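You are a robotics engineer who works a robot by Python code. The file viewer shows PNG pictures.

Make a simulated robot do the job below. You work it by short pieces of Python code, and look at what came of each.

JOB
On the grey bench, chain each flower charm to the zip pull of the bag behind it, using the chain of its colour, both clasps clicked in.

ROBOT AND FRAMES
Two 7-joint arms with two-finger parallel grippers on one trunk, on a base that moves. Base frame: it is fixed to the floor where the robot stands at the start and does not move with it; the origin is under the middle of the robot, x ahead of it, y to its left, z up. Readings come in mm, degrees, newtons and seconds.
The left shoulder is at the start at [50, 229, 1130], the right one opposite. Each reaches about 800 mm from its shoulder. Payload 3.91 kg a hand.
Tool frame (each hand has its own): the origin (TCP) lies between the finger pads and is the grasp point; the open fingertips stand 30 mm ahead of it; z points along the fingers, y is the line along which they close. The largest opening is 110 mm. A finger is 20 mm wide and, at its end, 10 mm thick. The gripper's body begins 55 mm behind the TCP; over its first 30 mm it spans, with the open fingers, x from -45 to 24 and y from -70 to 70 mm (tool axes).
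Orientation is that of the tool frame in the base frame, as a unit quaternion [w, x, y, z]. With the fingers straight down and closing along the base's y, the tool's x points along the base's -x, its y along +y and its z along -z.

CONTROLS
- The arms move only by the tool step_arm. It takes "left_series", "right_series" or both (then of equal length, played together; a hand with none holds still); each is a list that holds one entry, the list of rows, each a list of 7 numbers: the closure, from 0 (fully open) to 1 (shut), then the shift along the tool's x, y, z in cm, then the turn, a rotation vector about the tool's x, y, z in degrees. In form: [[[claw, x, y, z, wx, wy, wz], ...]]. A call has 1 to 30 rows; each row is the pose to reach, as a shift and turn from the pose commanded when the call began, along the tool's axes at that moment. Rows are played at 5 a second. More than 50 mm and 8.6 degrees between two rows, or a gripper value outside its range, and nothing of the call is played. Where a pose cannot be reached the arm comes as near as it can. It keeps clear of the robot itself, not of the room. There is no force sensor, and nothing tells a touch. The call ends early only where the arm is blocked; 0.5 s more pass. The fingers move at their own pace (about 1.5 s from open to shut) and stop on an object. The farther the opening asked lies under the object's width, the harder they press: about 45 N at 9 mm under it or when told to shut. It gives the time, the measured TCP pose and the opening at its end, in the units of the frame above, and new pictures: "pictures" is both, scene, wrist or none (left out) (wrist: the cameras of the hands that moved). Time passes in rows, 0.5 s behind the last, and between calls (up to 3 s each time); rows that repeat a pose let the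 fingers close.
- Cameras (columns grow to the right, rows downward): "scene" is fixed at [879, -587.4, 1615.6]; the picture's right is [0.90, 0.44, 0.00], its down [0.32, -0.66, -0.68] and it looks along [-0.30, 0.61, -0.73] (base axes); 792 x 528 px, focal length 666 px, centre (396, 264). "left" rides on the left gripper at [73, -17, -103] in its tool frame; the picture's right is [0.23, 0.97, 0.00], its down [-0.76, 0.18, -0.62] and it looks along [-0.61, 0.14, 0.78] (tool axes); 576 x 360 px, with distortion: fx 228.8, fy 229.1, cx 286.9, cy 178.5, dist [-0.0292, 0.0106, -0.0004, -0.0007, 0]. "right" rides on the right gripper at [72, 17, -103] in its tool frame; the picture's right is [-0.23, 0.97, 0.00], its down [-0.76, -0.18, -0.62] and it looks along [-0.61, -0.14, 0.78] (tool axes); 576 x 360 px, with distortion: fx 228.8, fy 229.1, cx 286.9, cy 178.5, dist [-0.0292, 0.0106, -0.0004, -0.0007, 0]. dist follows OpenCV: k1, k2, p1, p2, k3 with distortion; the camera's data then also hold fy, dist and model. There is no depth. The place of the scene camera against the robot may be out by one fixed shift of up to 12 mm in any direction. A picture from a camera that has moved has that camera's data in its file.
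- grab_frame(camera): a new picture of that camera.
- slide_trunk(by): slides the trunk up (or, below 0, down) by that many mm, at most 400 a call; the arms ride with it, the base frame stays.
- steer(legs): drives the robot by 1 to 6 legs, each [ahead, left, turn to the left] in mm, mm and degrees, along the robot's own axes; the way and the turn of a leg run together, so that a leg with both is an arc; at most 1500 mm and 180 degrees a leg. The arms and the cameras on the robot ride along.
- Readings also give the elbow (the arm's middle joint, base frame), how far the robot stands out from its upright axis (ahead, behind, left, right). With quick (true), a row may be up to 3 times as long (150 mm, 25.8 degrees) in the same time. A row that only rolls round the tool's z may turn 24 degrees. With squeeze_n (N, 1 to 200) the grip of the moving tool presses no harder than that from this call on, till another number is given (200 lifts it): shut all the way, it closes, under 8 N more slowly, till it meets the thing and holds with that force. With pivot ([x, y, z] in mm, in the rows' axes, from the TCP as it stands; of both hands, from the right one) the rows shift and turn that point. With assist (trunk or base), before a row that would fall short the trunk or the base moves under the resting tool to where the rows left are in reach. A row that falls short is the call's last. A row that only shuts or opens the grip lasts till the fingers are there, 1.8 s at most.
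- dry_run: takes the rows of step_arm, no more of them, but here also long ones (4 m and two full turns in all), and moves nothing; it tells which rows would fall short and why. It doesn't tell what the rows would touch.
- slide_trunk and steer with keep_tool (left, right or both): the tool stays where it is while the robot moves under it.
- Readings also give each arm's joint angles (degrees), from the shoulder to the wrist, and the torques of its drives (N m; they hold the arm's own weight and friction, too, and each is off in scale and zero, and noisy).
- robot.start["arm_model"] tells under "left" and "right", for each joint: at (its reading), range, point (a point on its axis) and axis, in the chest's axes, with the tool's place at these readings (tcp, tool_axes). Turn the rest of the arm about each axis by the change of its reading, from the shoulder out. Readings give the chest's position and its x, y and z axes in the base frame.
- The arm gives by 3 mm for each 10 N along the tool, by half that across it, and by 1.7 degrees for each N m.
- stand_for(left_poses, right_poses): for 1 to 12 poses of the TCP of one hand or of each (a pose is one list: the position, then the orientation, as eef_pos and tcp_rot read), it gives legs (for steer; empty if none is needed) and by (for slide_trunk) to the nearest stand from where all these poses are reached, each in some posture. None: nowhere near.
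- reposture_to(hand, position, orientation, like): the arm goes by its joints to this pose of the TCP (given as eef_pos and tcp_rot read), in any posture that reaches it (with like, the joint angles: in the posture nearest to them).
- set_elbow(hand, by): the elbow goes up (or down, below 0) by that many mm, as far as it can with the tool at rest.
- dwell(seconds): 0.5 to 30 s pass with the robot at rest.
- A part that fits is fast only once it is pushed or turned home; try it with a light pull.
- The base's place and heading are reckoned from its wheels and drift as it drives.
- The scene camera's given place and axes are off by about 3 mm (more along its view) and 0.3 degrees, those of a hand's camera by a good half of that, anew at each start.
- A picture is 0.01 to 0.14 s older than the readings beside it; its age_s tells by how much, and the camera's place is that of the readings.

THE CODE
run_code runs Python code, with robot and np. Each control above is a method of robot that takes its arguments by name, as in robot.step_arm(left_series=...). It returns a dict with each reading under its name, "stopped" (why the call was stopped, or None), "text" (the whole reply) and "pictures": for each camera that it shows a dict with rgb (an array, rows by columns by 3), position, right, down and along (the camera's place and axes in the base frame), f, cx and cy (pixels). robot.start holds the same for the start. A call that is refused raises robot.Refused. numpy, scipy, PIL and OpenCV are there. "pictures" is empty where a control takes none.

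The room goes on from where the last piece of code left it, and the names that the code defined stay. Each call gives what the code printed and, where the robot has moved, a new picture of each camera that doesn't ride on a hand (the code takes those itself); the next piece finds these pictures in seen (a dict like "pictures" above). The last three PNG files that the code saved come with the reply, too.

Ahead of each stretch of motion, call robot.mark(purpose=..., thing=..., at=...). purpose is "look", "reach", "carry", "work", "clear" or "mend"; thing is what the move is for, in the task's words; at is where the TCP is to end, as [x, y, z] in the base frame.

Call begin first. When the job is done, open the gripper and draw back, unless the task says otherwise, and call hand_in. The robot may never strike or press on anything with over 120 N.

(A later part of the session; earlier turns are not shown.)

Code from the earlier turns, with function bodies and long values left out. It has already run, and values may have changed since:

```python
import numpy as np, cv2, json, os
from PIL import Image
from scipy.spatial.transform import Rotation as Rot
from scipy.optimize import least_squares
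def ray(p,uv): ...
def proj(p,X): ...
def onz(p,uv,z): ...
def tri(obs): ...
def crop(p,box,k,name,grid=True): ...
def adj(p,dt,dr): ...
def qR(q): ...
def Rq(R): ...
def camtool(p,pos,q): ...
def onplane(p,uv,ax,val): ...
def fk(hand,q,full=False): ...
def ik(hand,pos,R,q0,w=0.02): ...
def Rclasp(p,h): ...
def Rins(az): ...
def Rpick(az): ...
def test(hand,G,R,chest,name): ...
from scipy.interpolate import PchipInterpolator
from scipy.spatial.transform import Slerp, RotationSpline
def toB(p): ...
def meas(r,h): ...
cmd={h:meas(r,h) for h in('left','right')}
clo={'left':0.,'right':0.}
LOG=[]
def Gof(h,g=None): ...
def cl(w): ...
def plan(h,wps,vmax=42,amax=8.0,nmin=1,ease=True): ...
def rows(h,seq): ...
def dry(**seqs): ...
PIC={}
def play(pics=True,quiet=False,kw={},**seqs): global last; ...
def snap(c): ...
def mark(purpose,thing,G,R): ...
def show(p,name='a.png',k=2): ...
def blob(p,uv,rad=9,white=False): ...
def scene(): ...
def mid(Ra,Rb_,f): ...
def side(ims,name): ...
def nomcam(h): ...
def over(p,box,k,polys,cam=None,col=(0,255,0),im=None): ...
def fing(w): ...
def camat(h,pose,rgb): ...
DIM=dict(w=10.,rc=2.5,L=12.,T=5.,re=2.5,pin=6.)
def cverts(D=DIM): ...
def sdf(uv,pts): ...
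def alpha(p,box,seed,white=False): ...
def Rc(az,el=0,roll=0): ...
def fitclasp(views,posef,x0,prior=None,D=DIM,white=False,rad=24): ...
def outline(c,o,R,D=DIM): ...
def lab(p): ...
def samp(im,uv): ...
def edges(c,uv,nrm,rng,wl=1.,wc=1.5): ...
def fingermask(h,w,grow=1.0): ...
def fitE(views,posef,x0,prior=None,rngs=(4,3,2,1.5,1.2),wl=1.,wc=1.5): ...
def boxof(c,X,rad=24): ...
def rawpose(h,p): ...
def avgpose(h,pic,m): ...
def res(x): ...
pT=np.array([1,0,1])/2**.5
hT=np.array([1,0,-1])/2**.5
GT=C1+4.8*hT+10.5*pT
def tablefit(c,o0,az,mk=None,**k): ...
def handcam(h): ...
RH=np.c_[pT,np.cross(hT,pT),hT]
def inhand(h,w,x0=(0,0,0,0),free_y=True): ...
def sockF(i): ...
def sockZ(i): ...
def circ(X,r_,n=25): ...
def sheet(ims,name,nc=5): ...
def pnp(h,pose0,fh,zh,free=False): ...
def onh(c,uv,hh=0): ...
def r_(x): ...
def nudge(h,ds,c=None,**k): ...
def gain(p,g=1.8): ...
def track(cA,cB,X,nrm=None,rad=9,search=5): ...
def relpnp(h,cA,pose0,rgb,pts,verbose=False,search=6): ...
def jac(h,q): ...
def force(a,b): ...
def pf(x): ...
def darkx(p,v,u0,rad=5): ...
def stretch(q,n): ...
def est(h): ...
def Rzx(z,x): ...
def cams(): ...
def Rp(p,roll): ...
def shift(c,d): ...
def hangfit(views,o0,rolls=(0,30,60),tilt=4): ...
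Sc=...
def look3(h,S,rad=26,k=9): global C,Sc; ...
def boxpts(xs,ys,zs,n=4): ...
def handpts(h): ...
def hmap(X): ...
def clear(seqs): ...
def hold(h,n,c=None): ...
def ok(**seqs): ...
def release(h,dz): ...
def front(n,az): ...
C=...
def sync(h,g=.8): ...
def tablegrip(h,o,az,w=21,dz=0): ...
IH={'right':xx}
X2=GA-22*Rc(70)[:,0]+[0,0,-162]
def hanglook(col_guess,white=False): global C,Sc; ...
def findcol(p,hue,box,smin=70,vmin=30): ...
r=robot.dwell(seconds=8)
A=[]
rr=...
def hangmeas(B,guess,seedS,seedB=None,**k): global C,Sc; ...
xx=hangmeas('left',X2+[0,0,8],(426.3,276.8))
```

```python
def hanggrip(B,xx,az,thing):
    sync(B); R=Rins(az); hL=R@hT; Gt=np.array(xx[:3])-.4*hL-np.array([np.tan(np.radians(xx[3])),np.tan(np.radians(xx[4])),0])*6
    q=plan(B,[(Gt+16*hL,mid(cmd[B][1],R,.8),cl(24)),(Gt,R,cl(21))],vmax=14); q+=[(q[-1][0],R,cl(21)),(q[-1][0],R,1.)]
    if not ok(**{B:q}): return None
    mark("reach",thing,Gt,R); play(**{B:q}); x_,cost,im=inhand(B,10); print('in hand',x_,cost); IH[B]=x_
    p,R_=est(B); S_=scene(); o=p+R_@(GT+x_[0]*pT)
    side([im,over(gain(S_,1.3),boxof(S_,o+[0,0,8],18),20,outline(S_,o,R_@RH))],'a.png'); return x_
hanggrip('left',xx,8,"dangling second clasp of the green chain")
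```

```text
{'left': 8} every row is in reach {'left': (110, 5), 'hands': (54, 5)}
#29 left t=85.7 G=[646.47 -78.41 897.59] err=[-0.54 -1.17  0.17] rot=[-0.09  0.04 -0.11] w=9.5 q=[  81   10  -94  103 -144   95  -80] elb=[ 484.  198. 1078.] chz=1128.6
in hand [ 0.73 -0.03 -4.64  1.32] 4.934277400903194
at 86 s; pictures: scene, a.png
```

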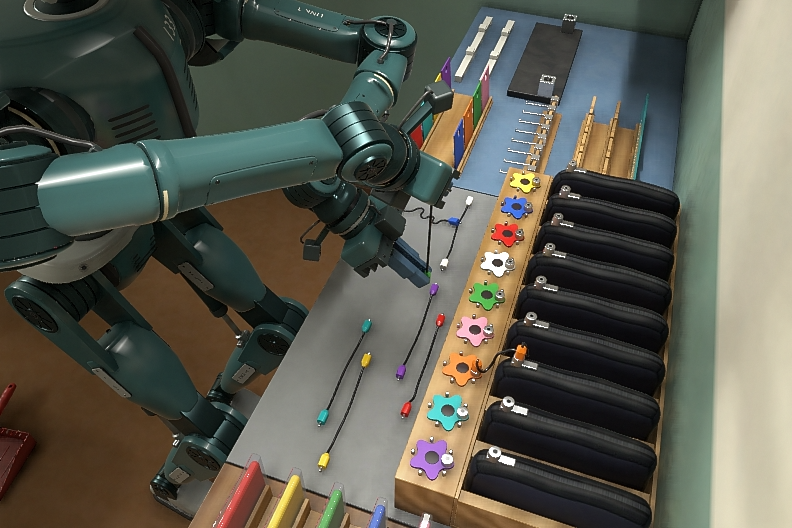

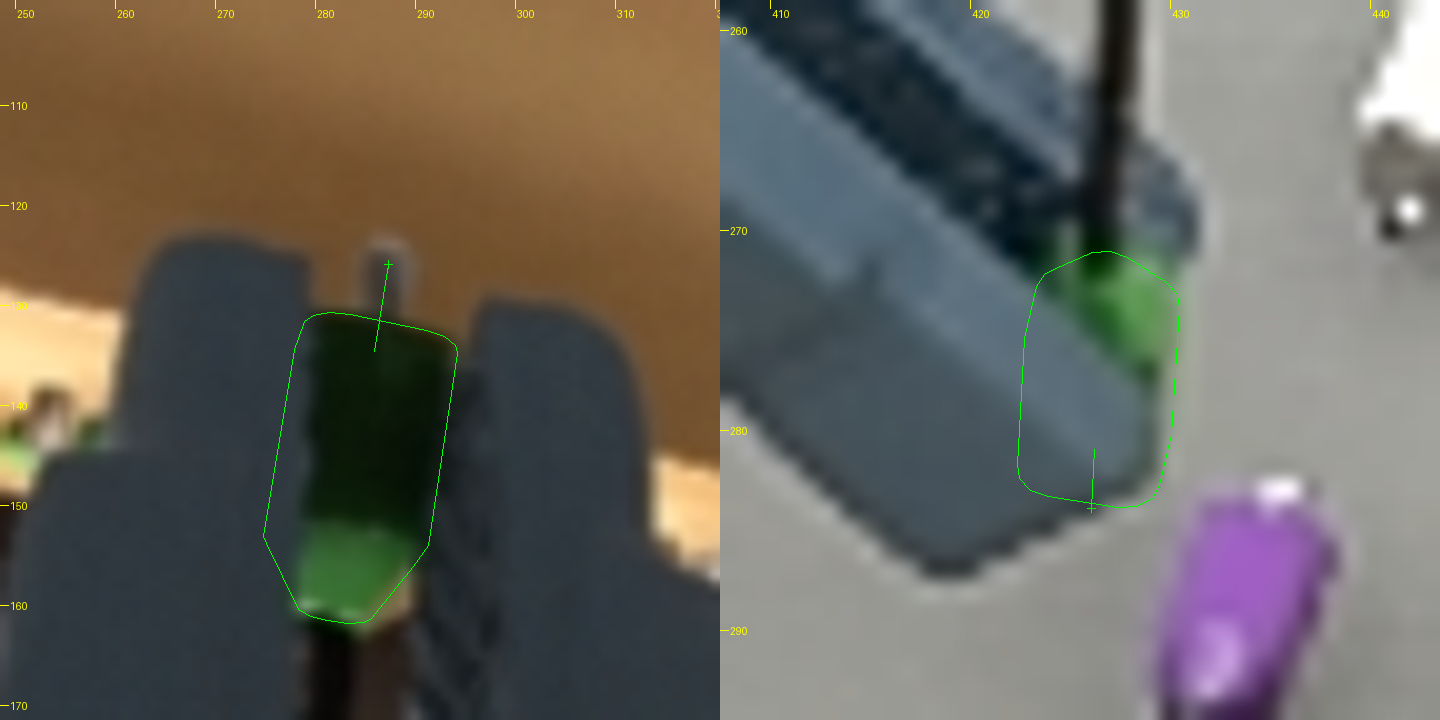

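```python
def resample(h,q,n):
    P=np.array([cmd[h][0]+cmd[h][1]@GT]+[p+R@GT for p,R,c in q]); Rs=Rot.from_matrix([cmd[h][1]]+[R for p,R,c in q]); Cc=[clo[h]]+[c for p,R,c in q]
    t=np.linspace(0,1,len(P)); s_=np.linspace(0,1,n+1)[1:]; Pn=PchipInterpolator(t,P)(s_); Rn=Slerp(t,Rs)(s_)
    return [(Pn[i]-Rn[i].apply(GT),Rn[i].as_matrix(),float(np.interp(s_[i],t,Cc))) for i in range(n)]
def back(e): return e[0]+e[1]@(GT-18*pT)
def tozip(A,B,i,azB=None,azA=None,GA=None):
    sg=1 if A=='left' else -1      # side on which A stays
    S=sockZ(i)+[0,0,.7]; RB=Rins(20*sg if azB is None else azB); RA=Rpick(-70*sg if azA is None else azA)
    sync(A,.5);sync(B,.5); GB0=Gof(B);GA0=Gof(A)
    Gt=S+[0,0,13.5]; GA=S+[-32,80*sg,64] if GA is None else GA
    qb=plan(B,[(GB0*.72+Gt*.28+[0,0,22],mid(cmd[B][1],RB,.5),1),(Gt+[-22,0,9],RB,1),(Gt,RB,1)],vmax=24)
    qa=plan(A,[(GA0*.65+GA*.35+[0,22*sg,6],RA,1),(GA,RA,1)],vmax=24)
    n=max(len(qa),len(qb)); qa=resample(A,qa,n);qb=resample(B,qb,n)
    print('span',np.round([np.linalg.norm(back(a)-back(b)) for a,b in zip(qa,qb)]))
    return {A:qa,B:qb},S,RB
sq,S,RB=tozip('right','left',4)
if ok(**sq):
    mark("carry","green clasp to the zip pull",S,RB); r=play(**sq); look3('left',S); pB=est('left'); print(pB[0]+pB[1]@GT-S); show(PIC['right'],'b.png')
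```

```text
span [134. 117. 106. 100.  98.  99. 103. 108. 109.]
{'right': 9, 'left': 9} every row is in reach {'left': (15, 8), 'right': (83, 8), 'hands': (36, 3)}
#30 right t=88.0 G=[ 768.1 -148.1 1012.4] err=[-1.18 -1.1   0.42] rot=[ 0.03 -0.12 -0.08] w=9.6 q=[ 106   31 -113   66  -37   51  -53] elb=[ 449. -437. 1202.] chz=1128.6
#31 left t=88.0 G=[800.1 -68.1 961.9] err=[-0.52 -0.14  0.66] rot=[ 0.05 -0.14 -0.15] w=9.5 q=[  88   18  -88   78 -125   58 -131] elb=[ 486.  236. 1120.] chz=1128.6
[-0.7   0.47 14.18]
at 89 s; pictures: scene, a.png, b.png
```

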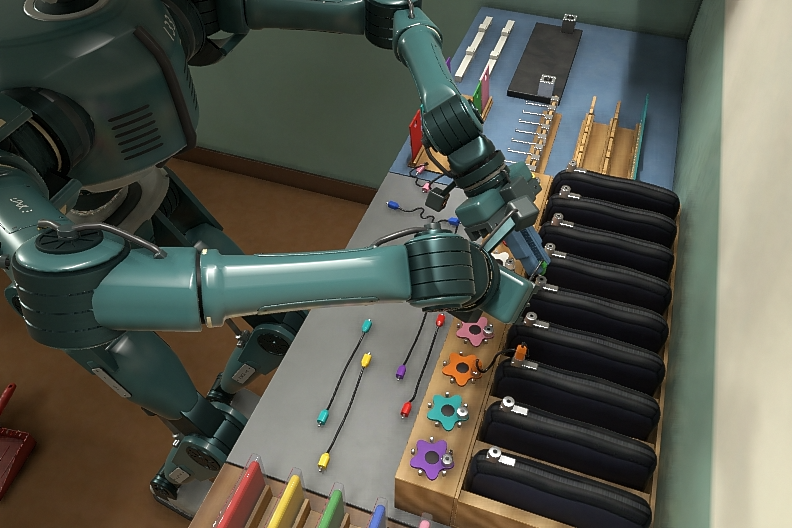

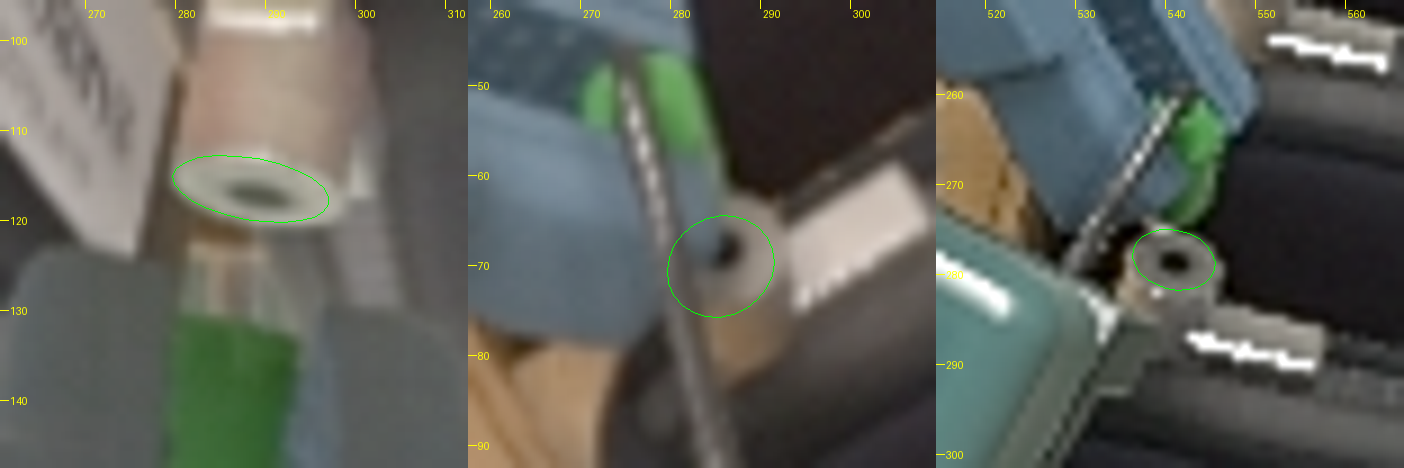

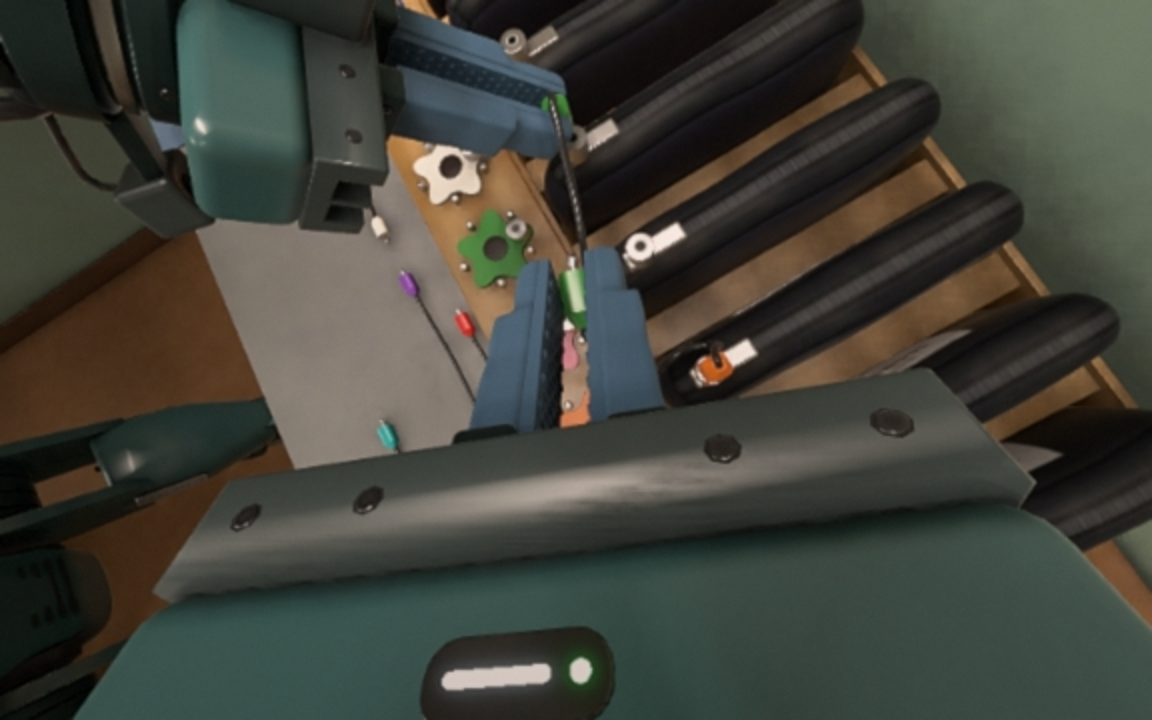

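```python
def darkspot(c,uv,rad=3):
    im=cv2.resize(c['rgb'].astype(np.float32).mean(2),None,fx=4,fy=4,interpolation=cv2.INTER_CUBIC); u,v=uv
    for it in range(4):
        X,Y=int(round((u+.5)*4-.5)),int(round((v+.5)*4-.5)); R_=rad*4; W=im[Y-R_:Y+R_+1,X-R_:X+R_+1]; yy,xx_=np.mgrid[-R_:R_+1,-R_:R_+1]
        lo=W[R_//2:-R_//2,R_//2:-R_//2].min(); hi=np.percentile(W,75); m=(W<lo+.5*(hi-lo)).astype(np.uint8)
        n,l=cv2.connectedComponents(m); Wc=np.where(xx_**2+yy**2<(R_*.6)**2,W,999); k=l[np.unravel_index(Wc.argmin(),W.shape)]
        w=(l==k)*(lo+.5*(hi-lo)-W); u=(X+(w*xx_).sum()/w.sum()+.5)/4-.5; v=(Y+(w*yy).sum()/w.sum()+.5)/4-.5
    return np.array([u,v])
def occl(c,pose,w=9.6,extra=()):
    "mask: outline samples not behind the nearer finger of that hand"
    p,R=pose; sg=np.sign((c['position']-p)@R[:,1])
    V=np.array([[x_,sg*y,z] for x_ in(-10,10) for y in(w/2+.3,w/2+11) for z in(30,-50)])@R.T+p; uv=proj(c,V)
    return lambda pts_: sdf(uv,pts_)>1.2
def align(B,S,holes={},use=('own','other','scene'),hprior=(0,1.5),ball=None,wl=1.,wc=1.5):
    A='left' if B=='right' else 'right'; cs={'own':C[B],'other':C[A],'scene':Sc}; cs={k:cs[k] for k in use}
    hp={k:np.array(holes[k],float) if k in holes else darkspot(c,proj(c,S),4 if k=='own' else 3) for k,c in cs.items() if not(k in holes and holes[k] is None)}
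    f=least_squares(lambda x:np.concatenate([(x-S)/1.5]+[(proj(cs[k],x)-uv)/{'own':1.,'other':1.2,'scene':1.}[k] for k,uv in hp.items()]),S.copy()); H=f.x
    cs={k:(shift(c,hp[k]-proj(c,H)) if k in hp else c) for k,c in cs.items()}; pB=est(B); R=pB[1]@RH; o0=pB[0]+pB[1]@(GT+IH[B][0]*pT)
    pf=lambda x:(o0+R@x[:3],R@Rc(x[4],x[3]),DIM)
    xx,f=fitE([(c,occl(c,pB)) for c in cs.values()],pf,[0,0,hprior[0],0,0],prior=lambda x:np.array([x[0]/1.5,x[1]/1.5,(x[2]-hprior[0])/hprior[1],x[3]/2.5,x[4]/.7]),rngs=(2.5,1.8,1.3,1.2),wl=wl,wc=wc)
    o,R2,_=pf(xx); Bl=o+R2[:,0]*5.2
    print('holes',hp,'H-S',H-S); print('fit p,y,h,tilt',xx,'sd',np.sqrt(np.diag(np.linalg.inv(f.jac.T@f.jac)))[:4],'ball-hole',Bl-H,'face gap',round(o[2]-H[2],1))
    side([over(gain(c,1.4),boxof(c,H+[0,0,14],26 if k!='scene' else 18),9 if k!='scene' else 13,outline(c,o,R2)+[circ(H,6.5),H[None]]) for k,c in cs.items()],'a.png')
    return H-Bl,o[2]-H[2],H
d,gap,H=align('left',S,{'other':(285.5,68.3)})
```

```text
holes {'own': array([289.3 , 117.29]), 'other': array([285.5,  68.3]), 'scene': array([541.02, 278.65])} H-S [0.43 0.57 0.21]
fit p,y,h,tilt [ 0.27  0.38  1.66 -1.39  1.17] sd [0.08 0.11 0.2  1.27] ball-hole [-2.74 -0.02  7.77] face gap 13.0
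at 89 s; pictures: a.png
```

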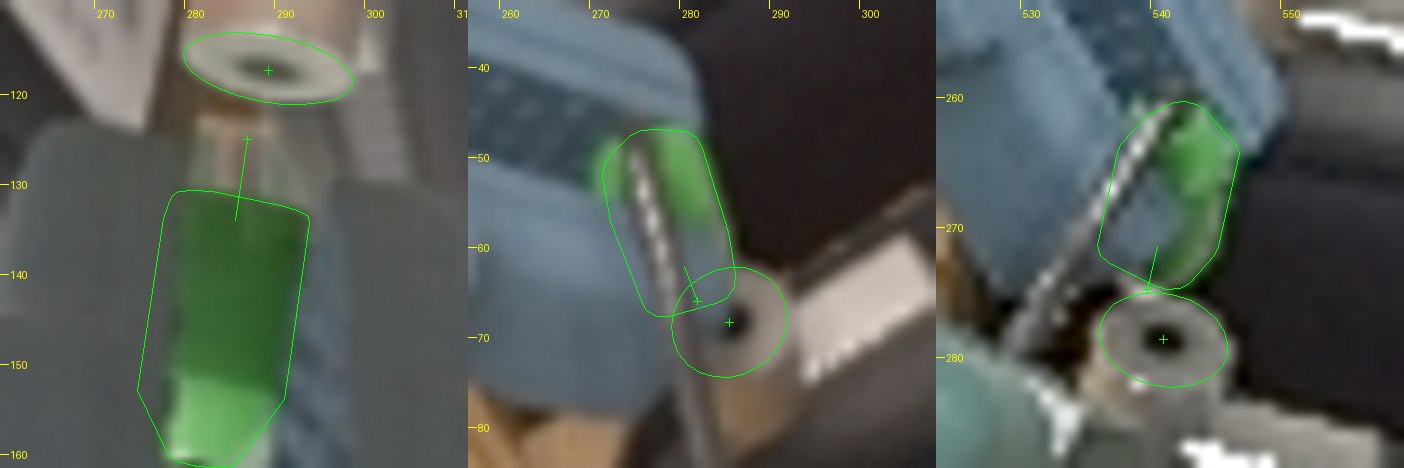

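```python
def press(B,d,gap,H,thing,over_=11.5):
    global PRE
    PRE=len(LOG)-1-[l['h'] for l in LOG[::-1]].index(B); dx=list(d[:2]); z0=gap-8.2
    mark("work","press "+thing,H,cmd[B][1])
    zs_=[-max(z0,0)*.6,-max(z0,0),-(z0+3),-(z0+6.5),-(gap+3),-(gap+8),-(gap+over_)]
    r=nudge(B,[dx+[z] for z in zs_]); F=force(PRE,-1)[0]; p,R=est(B); e=p+R@(GT+IH[B][0]*pT)-H
    print('force',F,'face-hole',e); Ppress=PIC[B]
    return e,crop(gain(Ppress,1.5),(262,108,310,170),8,None)
def pull(B,H,thing,up=14):
    mark("work","light pull on "+thing,H+[0,0,2.5],cmd[B][1])
    r=nudge(B,[[0,0,up*.5],[0,0,up*.85],[0,0,up]]); p,R=est(B); e=p+R@(GT+IH[B][0]*pT)-H; print('force',force(PRE,-1)[0],'face-hole',e)
    return e,crop(gain(PIC[B],1.5),(262,108,310,170),8,None)
def presspull(B,d,gap,H,thing):
    e,im=press(B,d,gap,H,thing); ims=[im]
    if e[2]<1.8: e,im=pull(B,H,thing); ims.append(im)
    S_=scene(); side(ims+[crop(gain(S_,1.3),boxof(S_,H+[0,0,6],24),10,None)],'a.png'); return e
e=presspull('left',d,gap,H,"green clasp in the zip pull")
```

```text
#32 left t=90.5 G=[802.84 -68.08 937.43] err=[-0.44  1.52 11.43] rot=[-0.18 -1.09 -0.15] w=9.5 q=[  86   17  -89   77 -127   55 -130] elb=[ 485.  235. 1111.] chz=1129.3
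force [-6.48  3.09 21.11] face-hole [ 2.26  0.46 -0.05]
#33 left t=91.5 G=[802.84 -68.08 951.43] err=[-0.82 -0.05  0.23] rot=[ 0.11  0.11 -0.15] w=9.5 q=[  87   17  -89   76 -125   57 -131] elb=[ 486.  233. 1113.] chz=1128.6
force [ 0.07  0.35 -1.84] face-hole [ 1.74 -0.41  2.66]
at 92 s; pictures: scene, a.png
```

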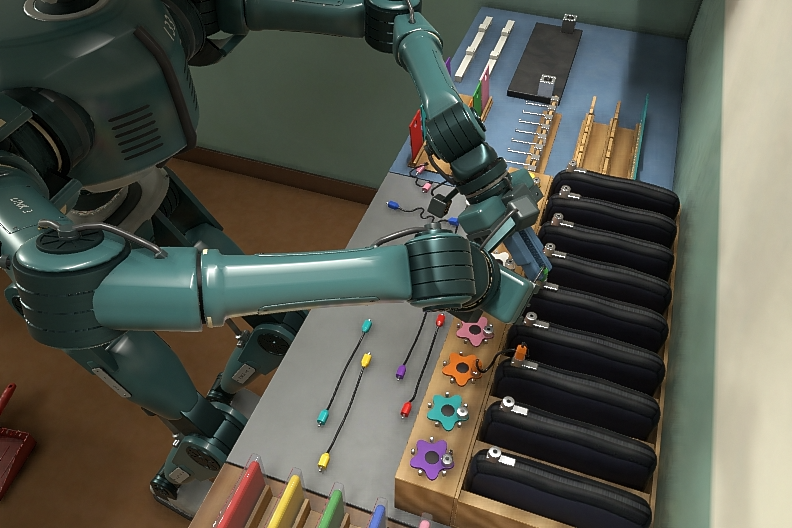

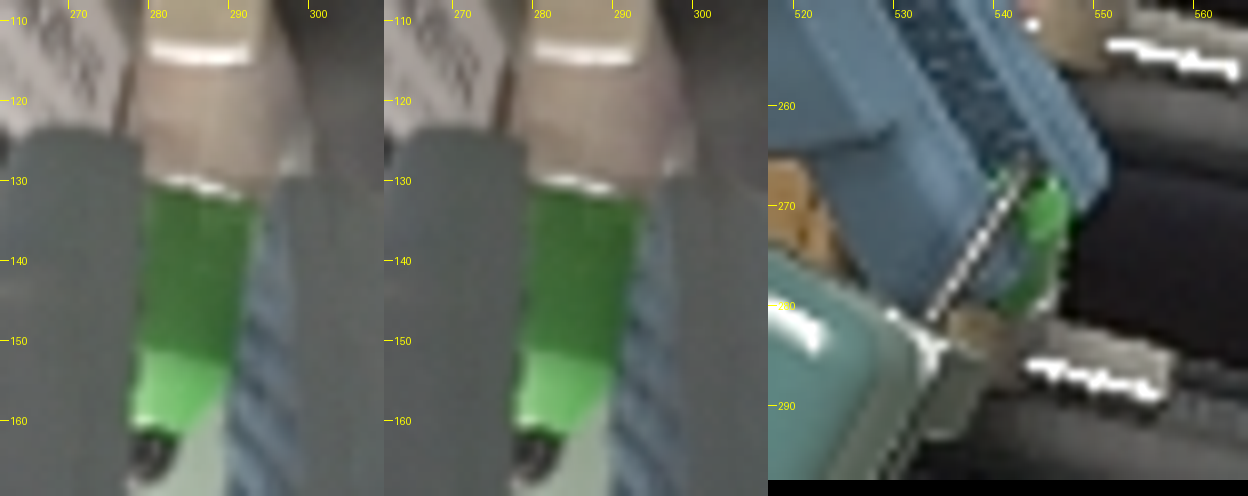

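```python
def toflower(A,B,i,azA,GB,azB):
    sg=1 if A=='left' else -1; S=sockF(i); RA=Rins(azA); sync(A,.5)
    G=Gof(B);R=cmd[B][1]; RBn=Rins(azB)
    qb=plan(B,[(G-R[:,2]*20+[0,0,1],R,cl(21)),(G*.45+np.array(GB)*.55+[-12,0,38],mid(R,RBn,.6),cl(24)),(GB,RBn,cl(26))],vmax=32)
    R0_=cmd[A][1]
    qa=hold(A,3)+plan(A,[(S+[2,48*sg,92],mid(R0_,RA,.45),1),(S+[5,6*sg,52],mid(R0_,RA,.93),1),(S+[2,0,24],RA,1),(S+[0,0,13.5],RA,1)],vmax=26)
    top=sockZ(i)+[0,0,19]; print('span',np.round([np.linalg.norm(back(a)-top) for a in qa]))
    return {A:qa,B:qb},S,RA
mark("clear","green clasp in the zip pull",[655,65,960],Rins(-25))
release('left',-2.6)
sq,S,RA=toflower('right','left',4,-5,[655,65,960],-25)
if ok(**sq):
    mark("carry","other green clasp to the green flower",S,RA); r=play(**sq); C=cams(); Sc=scene()
    d,gap,H=align('right',S,use=('own','scene'),holes={'scene':None},hprior=(-.5,1)); show(PIC['right'],'b.png')
```

```text
span [115. 115. 115. 113. 110. 106. 103.  98.  93.  88.  83.  77.  71.  65.  59.  53.  48.  45.  46.  56.  62.]
{'right': 21, 'left': 9} every row is in reach {'left': (49, 0), 'right': (23, 19), 'hands': (41, 16)}
#35 right t=96.8 G=[750.5 -67.9 912.3] err=[-1.13  0.67  0.06] rot=[ 0.08  0.18 -0.12] w=9.6 q=[ 108    2 -126   84 -117   58  -77] elb=[ 480. -293. 1220.] chz=1131.0
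#36 left t=96.8 G=[655.  65. 960.] err=[ 0.46 -0.43  0.56] rot=[-0.16 -0.2   0.15] w=25.5 q=[  86   54  -88  122 -127   59 -127] elb=[ 381.  402. 1120.] chz=1131.0
holes {'own': array([283.78, 116.93])} H-S [0.16 0.37 0.21]
fit p,y,h,tilt [ 0.72  0.44 -2.79 -1.75 -0.76] sd [0.11 0.14 0.28 1.71] ball-hole [ 1.97 -0.77  8.64] face gap 13.8
at 97 s; pictures: scene, a.png, b.png
```

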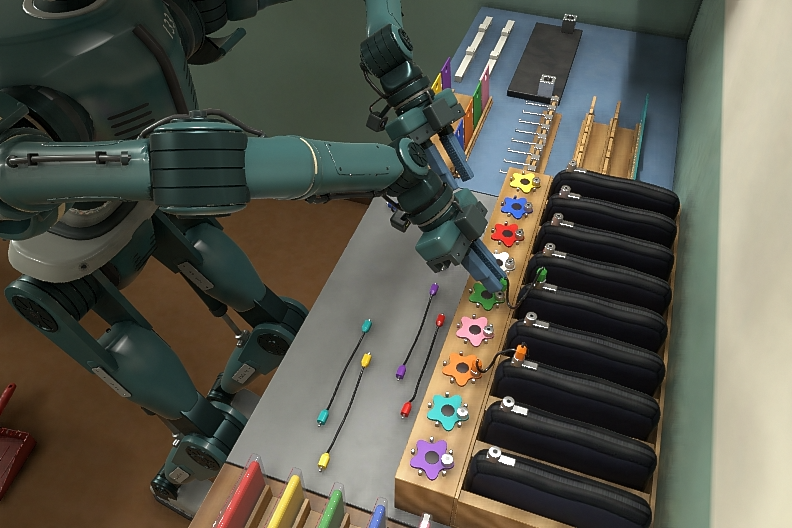

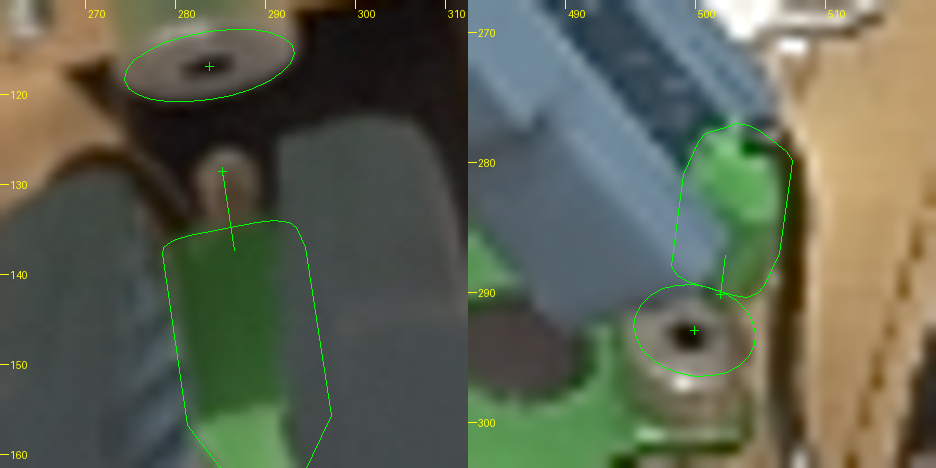

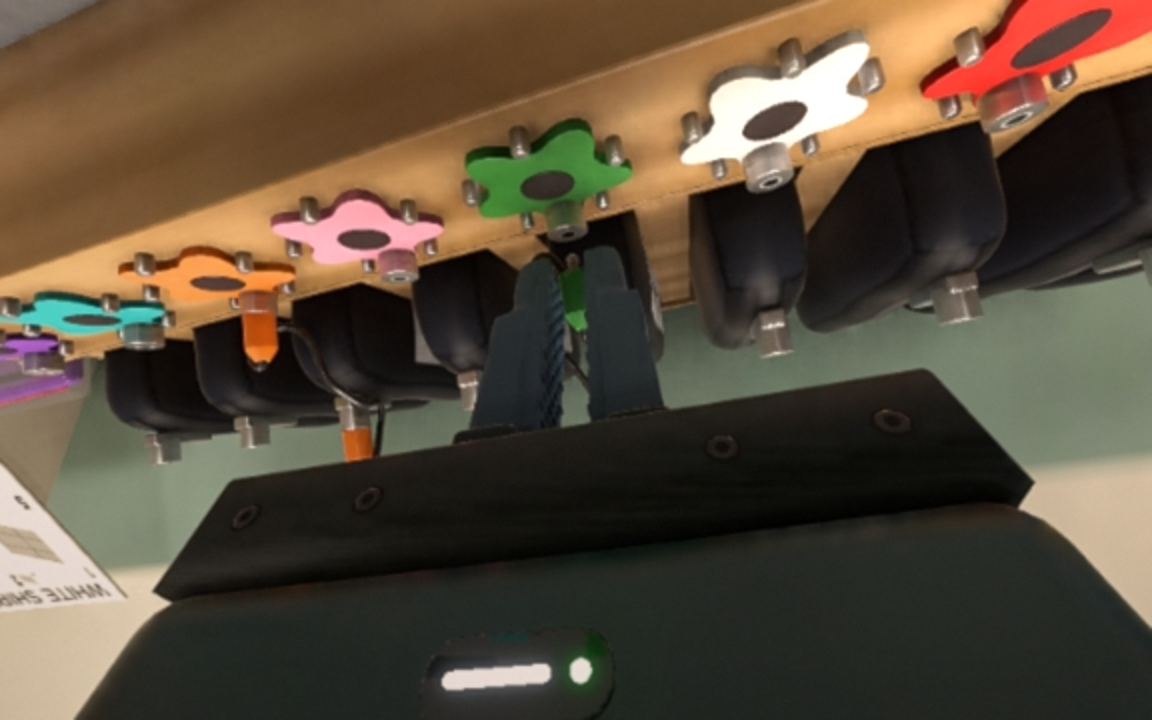

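```python
d,gap,H=align('right',S,use=('own','scene'),hprior=(-2,1),wl=.3,wc=2)
```

```text
holes {'own': array([283.78, 116.93]), 'scene': array([499.48, 293.42])} H-S [0.07 0.26 0.14]
fit p,y,h,tilt [ 0.63  0.52 -2.86 -5.18 -0.6 ] sd [0.1  0.11 0.23 1.6 ] ball-hole [ 2.44 -0.79  8.83] face gap 14.0
at 97 s; pictures: a.png
```

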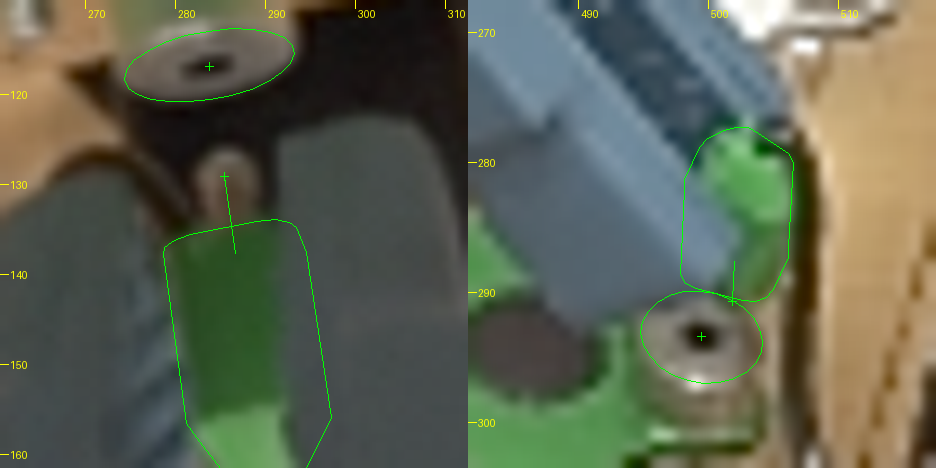

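```python
e=presspull('right',np.array([-1.8,.5]),13.9,H,"green clasp in the green flower")
```

```text
#37 right t=98.6 G=[748.7 -67.4 886.9] err=[ 0.86  0.95 10.36] rot=[ 0.04 -1.06 -0.33] w=9.6 q=[ 106    1 -127   84 -121   58  -74] elb=[ 482. -287. 1209.] chz=1132.1
force [-3.34 -1.09 18.62] face-hole [-1.33  0.69 -0.55]
#38 right t=99.6 G=[748.7 -67.4 900.9] err=[ 0.28  1.12 -0.74] rot=[ 0.14  0.32 -0.22] w=9.6 q=[ 107    2 -127   84 -119   57  -76] elb=[ 480. -288. 1212.] chz=1130.6
force [ 0.59  0.73 -0.5 ] face-hole [-1.86  1.36  1.71]
at 100 s; pictures: scene, a.png
```

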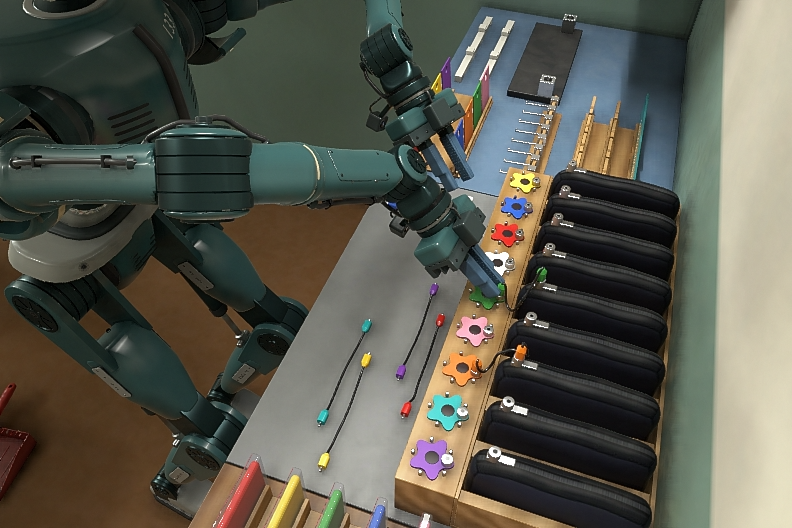

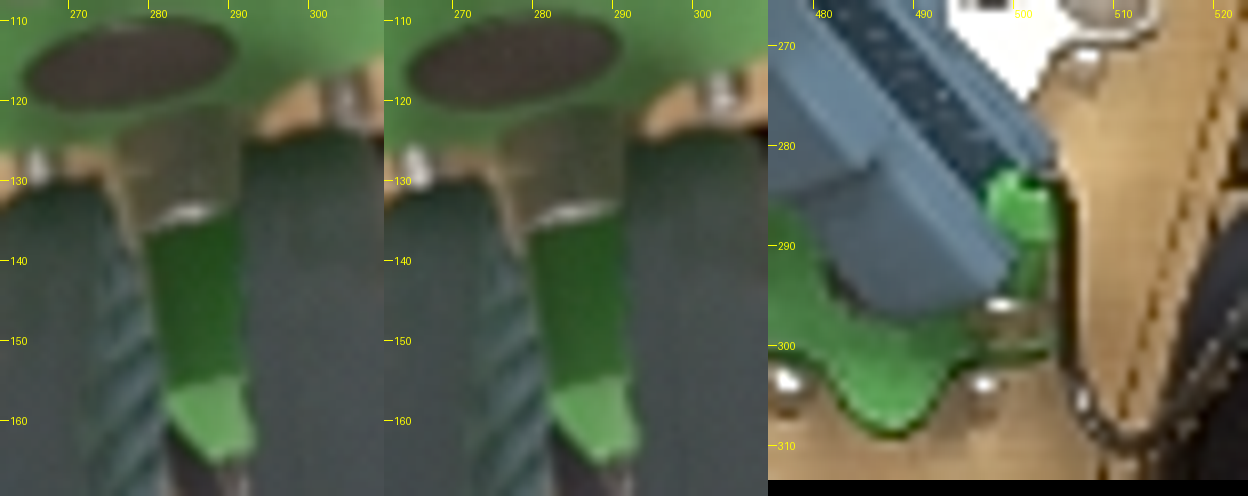

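```python
mark("clear","green clasp in the flower",[580,-15,890],Rpick(90))
release('right',-2.2)
G=Gof('right');R=cmd['right'][1];Rg=Rpick(90)
qr=plan('right',[(G-R[:,2]*20+[0,0,3],R,cl(21)),([670,-55,935],mid(R,Rg,.35),cl(24)),([585,-25,895],Rg,cl(24))],vmax=34)
if ok(right=qr):
    r=play(right=qr,pics=False)
    mark("reach","stand for the teal and purple chains",[585,-150,895],Rg)
    before={h:meas(r,h) for h in cmd}
    r=robot.steer(legs=[[0,-125,0]]); last=r; print(r['stopped'],r['robot x, y, heading'])
    for h in cmd:
        PIC[h]=snap(h); LOG.append(dict(h=h,cmd=None,meas=meas(r,h),pic=PIC[h],w=r[h+'_width'],q=r[h+'_joint angles'],tq=r[h+'_joint torques'],t=r['time_s'])); cmd[h]=est(h); print(h,Gof(h))
    C=cams(); Image.fromarray(np.array(over(C['left'],(0,0,576,260),2,[sockF(j)[None] for j in range(9)]+[sockZ(j)[None] for j in range(9)]))).save('a.png')
```

```text
{'right': 17} every row is in reach {'right': (34, 0), 'hands': (17, 7)}
at 101 s; pictures: scene
```

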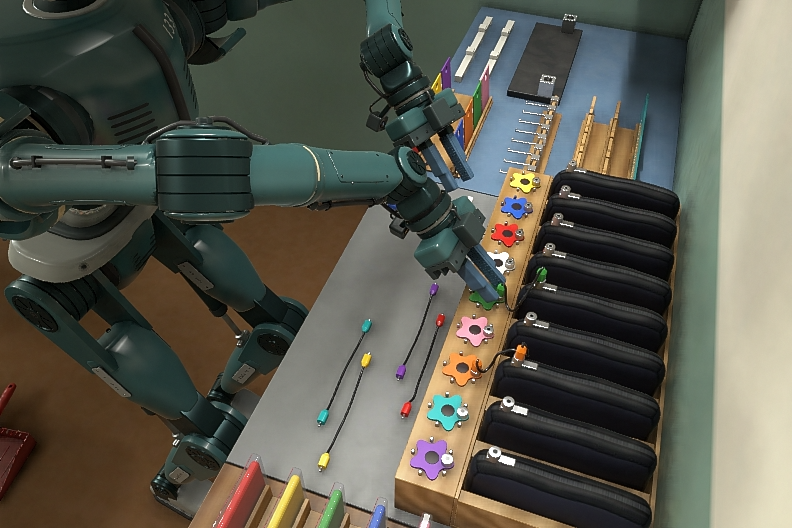

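```python
def afterbase(r):
    global last,C
    last=r; print(r['stopped'],r['robot x, y, heading'])
    for h in cmd:
        PIC[h]=snap(h); LOG.append(dict(h=h,cmd=None,meas=meas(r,h),pic=PIC[h],w=r[h+'_width'],q=r[h+'_joint angles'],tq=r[h+'_joint torques'],t=r['time_s'])); cmd[h]=est(h); print(h,Gof(h))
    C=cams()
qr=plan('right',[(G-R[:,2]*20+[0,0,3],R,cl(21)),([670,-92,930],mid(R,Rg,.35),cl(24)),([585,-60,890],Rg,cl(24))],vmax=34)
if ok(right=qr):
    r=play(right=qr,pics=False)
    mark("reach","stand for the teal and purple chains",[585,-185,890],Rg)
    afterbase(robot.steer(legs=[[0,-125,0]]))
    over(C['left'],(0,0,576,260),2,[sockF(j)[None] for j in range(9)]+[sockZ(j)[None] for j in range(9)]).save('a.png')
```

```text
{'right': 17} every row is in reach {'right': (34, 0), 'hands': (48, 0)}
#40 right t=104.7 G=[585. -60. 890.] err=[ 0.26  0.49 -0.18] rot=[0.34 0.29 0.13] w=23.7 q=[  88   38 -102  101  -64   39  -44] elb=[ 435. -471. 1116.] chz=1129.7
None [157.1, -173.9, 6.7]
left [653.62 -61.79 960.73]
right [ 584.47 -187.21  890.85]
at 107 s; pictures: scene, a.png
```

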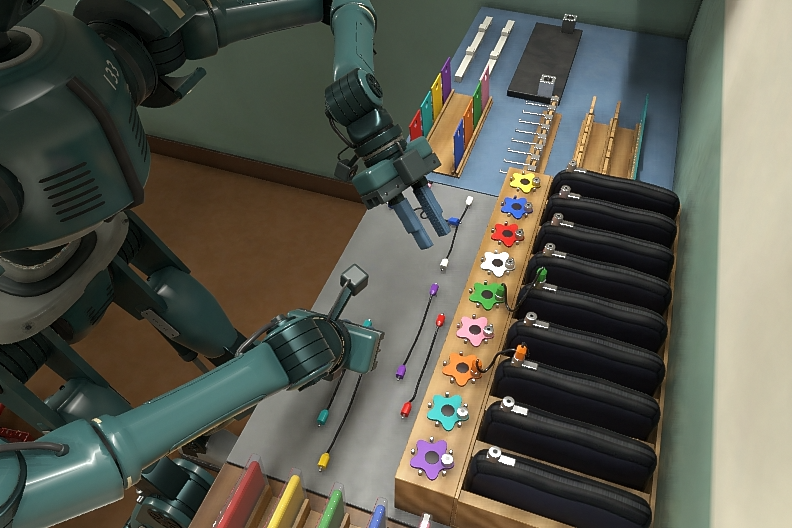

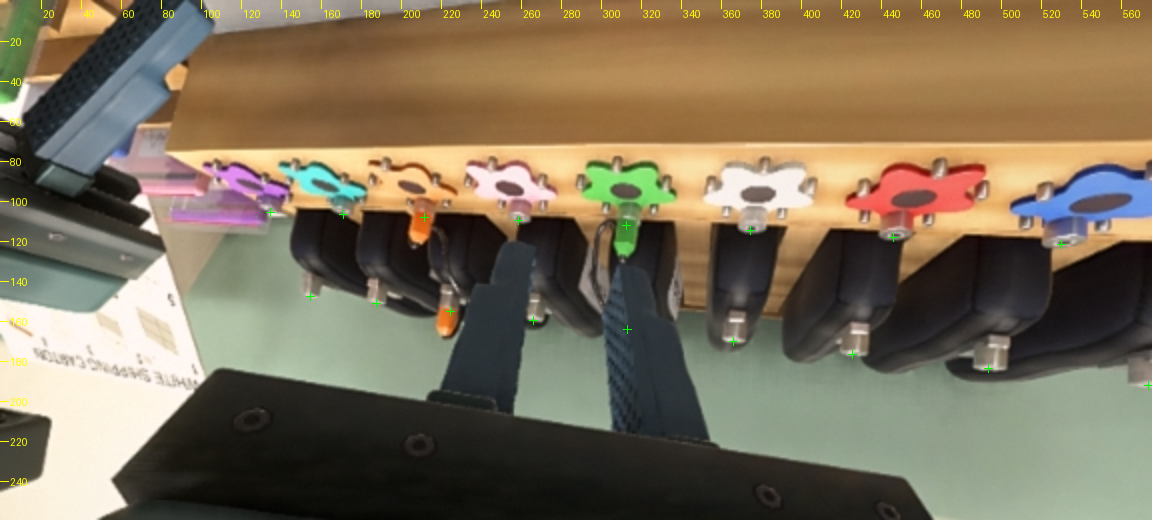

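```python
def pregrasp(A,n,az,via=(),other=None,w=24,wl=1.,wc=1.5,o=None):
    global C
    o=front(n,az) if o is None else o; Rg=Rpick(az)
    q=plan(A,list(via)+[(o-5*Rc(az)[:,0]+[0,0,20],Rg,cl(w))],vmax=34); sq={A:q}
    if other: sq.update(other)
    if not ok(**sq): return None,None
    mark("reach",n.rstrip('LRAB')+" chain's clasp",o,Rg); play(**sq); C=cams()
    o,az,cost=tablefit(C[A],o,az,fingermask(A,w),wl=wl,wc=wc); print(o,az,cost)
    over(C[A],boxof(C[A],o-5*Rc(az)[:,0],30),7,outline(C[A],o,Rc(az))).save('a.png'); return o,az
for n,az in(('tealL',90),('purpleL',90),('redL',90)):
    print(n,front(n,az),tablefit(C['right'],front(n,az),az))
o,az=pregrasp('right','tealL',88,via=[([572,-140,845],Rpick(89),cl(24))])
```

```text
tealL [ 566.4  -109.97  806.9 ] (array([ 567.38, -109.95,  806.9 ]), np.float64(86.9929149885297), np.float64(1.9424470383988865))
purpleL [640.37  -6.28 806.9 ] (array([644.5,  -4.3, 806.9]), np.float64(81.07348852570044), np.float64(10.744453717330252))
redL [667.54 -61.92 806.9 ] (array([669.8 , -62.24, 806.9 ]), np.float64(90.30594688244004), np.float64(3.566366406215023))
{'right': 5} every row is in reach {'right': (38, 4), 'hands': (59, 4)}
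#43 right t=108.1 G=[ 566.5  -114.97  826.9 ] err=[-1.52  0.25 -1.88] rot=[-0.21  0.23  0.24] w=23.7 q=[  84   25 -110   97  -76   27  -30] elb=[ 467. -534. 1093.] chz=1130.7
[ 567.53 -110.92  806.9 ] 88.50894658661828 5.5650798852653
at 108 s; pictures: scene, a.png
```

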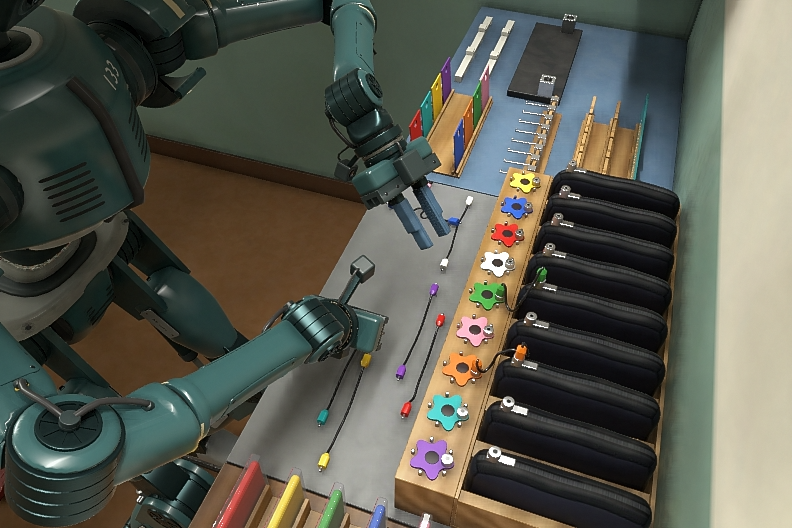

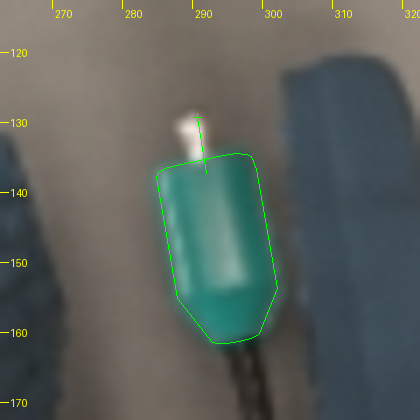

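```python
def tablegrip(h,o,az,w=21,dz=-1.,R=None):
    p,R_=est(h); Gm=p+R_@GT; Gc=Gof(h); sync(h,.5)
    R=Rpick(az) if R is None else R; o=np.array(o)+(Gof(h)-Gm)*[1,1,0]+[0,0,dz]
    q=plan(h,[(o+[0,0,7],R,cl(w)),(o,R,cl(w))],vmax=10); q+=[(q[-1][0],R,1.)]
    r=play(**{h:q}); xx,cost,im=inhand(h,10); print('in hand',xx,cost,'z',(est(h)[0]+est(h)[1]@GT)[2]); IH[h]=xx; return im
def smooth(h,q,k=4):
    "moving average over one pendulum period"
    P=np.array([Gof(h)]*(k-1)+[p+R@GT for p,R,c in q]+[q[-1][0]+q[-1][1]@GT]*(k-1)); Rs=Rot.from_matrix([cmd[h][1]]*(k-1)+[R for p,R,c in q]+[q[-1][1]]*(k-1))
    out=[]
    for i in range(len(P)-k+1):
        R=Rs[i:i+k].mean().as_matrix(); out.append((P[i:i+k].mean(0)-R@GT,R,q[min(i,len(q)-1)][2]))
    return out
def lift(A,B,via,GA,azA,azB,viaB):
    sg=1 if A=='left' else -1; G0=Gof(A); Rg=cmd[A][1]; RA=Rpick(azA); GA=np.array(GA,float)
    wp=[(G0+(np.array(via[0])-G0)*[.08,.08,0]+[0,0,20],Rg,1)]+[(np.array(v,float),mid(Rg,RA,(j+1)/(len(via)+1)),1) for j,v in enumerate(via)]+[(GA,RA,1)]
    qa=smooth(A,plan(A,wp,vmax=28))
    X2=GA-23.5*Rc(azA)[:,0]+[0,0,-162.4]; RB=Rins(azB)
    qb=plan(B,[(v,mid(cmd[B][1],RB,.7),cl(26)) for v in viaB]+[(X2+36*(RB@hT),RB,cl(26))],vmax=28)
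    qb=hold(B,max(len(qa)-len(qb),0))+qb
    return {A:qa,B:qb},X2
def swing(hue,X2,n=4):
    A_=[]
    for k in range(n):
        c=scene(); A_.append(findcol(c,hue,boxof(c,X2+[0,0,8],20)))
    return A_
im=tablegrip('right',o,88); im.resize((500,500)).save('b.png')
sq,X2=lift('right','left',[[563,-170,895],[566,-215,975],[600,-225,1040]],[630,-225,1060],75,-8,[[610,-160,925]])
if ok(**sq):
    mark("carry","teal chain, lifted so its second clasp dangles",[630,-225,1060],Rpick(75))
    r=play(**sq); print(swing(88,X2)); hanglook(X2+[0,0,8])
```

```text
#44 right t=109.8 G=[ 568.01 -110.9   805.9 ] err=[-1.45  0.12 -0.48] rot=[ 0.15 -0.38 -0.26] w=9.6 q=[  82   24 -110   95  -78   25  -30] elb=[ 470. -527. 1085.] chz=1130.7
in hand [-0.69 -0.06 -1.68  1.58] 3.9101059563285614 z 805.6371027799861
{'right': 16, 'left': 16} every row is in reach {'left': (110, 15), 'right': (20, 0), 'hands': (55, 10)}
#45 right t=113.6 G=[ 630. -225. 1060.] err=[-2.26  0.16  0.12] rot=[-0.03 -0.26 -0.03] w=9.6 q=[109  43 -99 101 -59  49 -24] elb=[ 409. -618. 1204.] chz=1129.3
#46 left t=113.6 G=[ 588.27 -242.69  897.6 ] err=[ 1.01 -1.16  0.96] rot=[ 0.05 -0.19  0.16] w=25.5 q=[  78   11  -94  114 -148   94  -86] elb=[ 483.   71. 1065.] chz=1129.3
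[array([373.4 , 359.11]), array([372.7 , 360.12]), array([372.53, 361.74]), array([372.  , 362.59])]
at 116 s; pictures: scene, b.png, a.png
```

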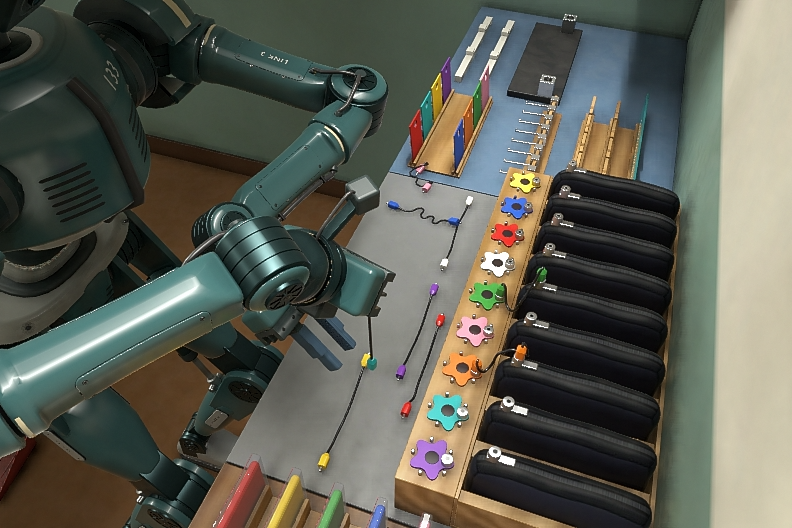

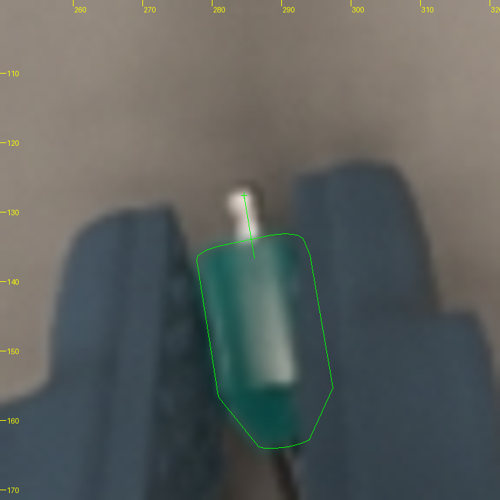

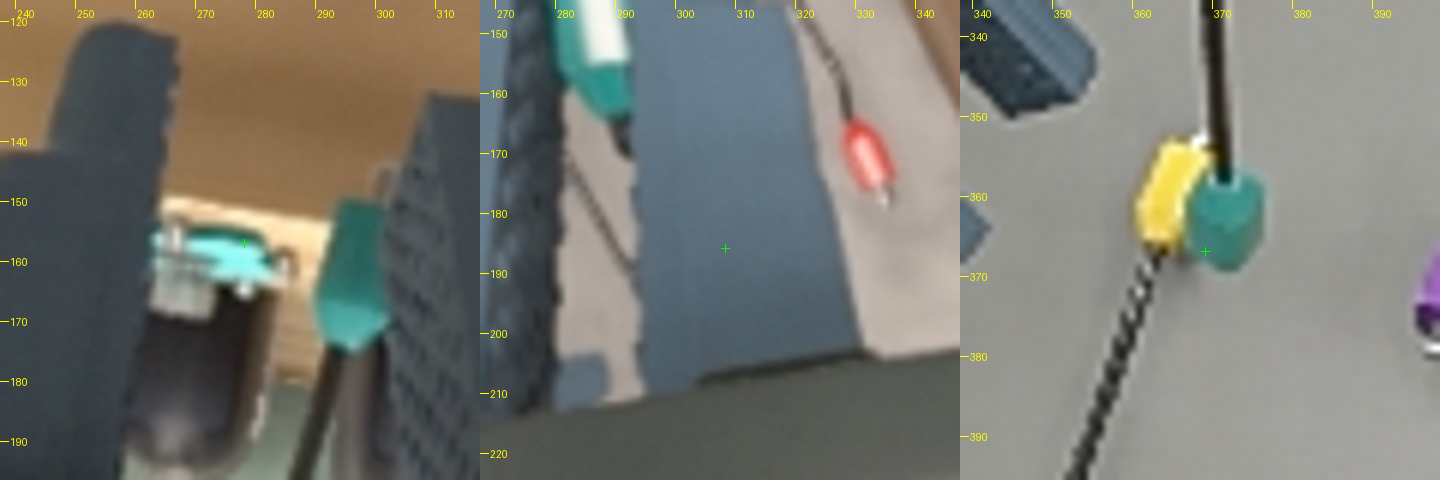

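```python
def settle(hue,X2,first=7,fn=None):
    for t in(first,4,4,4):
        r=robot.dwell(seconds=t); A_=[]
        for k in range(4):
            c=scene(); A_.append(findcol(c,hue,boxof(c,X2+[0,0,8],20)) if fn is None else fn(c))
        A_=np.array(A_); sp=np.ptp(A_,axis=0).max(); print(r['time_s'],A_.mean(0),round(sp,2))
        if sp<.35: break
    return A_.mean(0)
uv=settle(88,X2); xx=hangmeas('left',X2+[0,0,8],uv)
```

```text
126.2 [370.54 366.65] 0.14
centre [ 625.85 -248.75  907.61] [0.6, 0.6]
fit [ 625.12 -246.43  898.02    5.6     2.13   73.49] 23.520567382623423
at 126 s; pictures: scene, a.png
```

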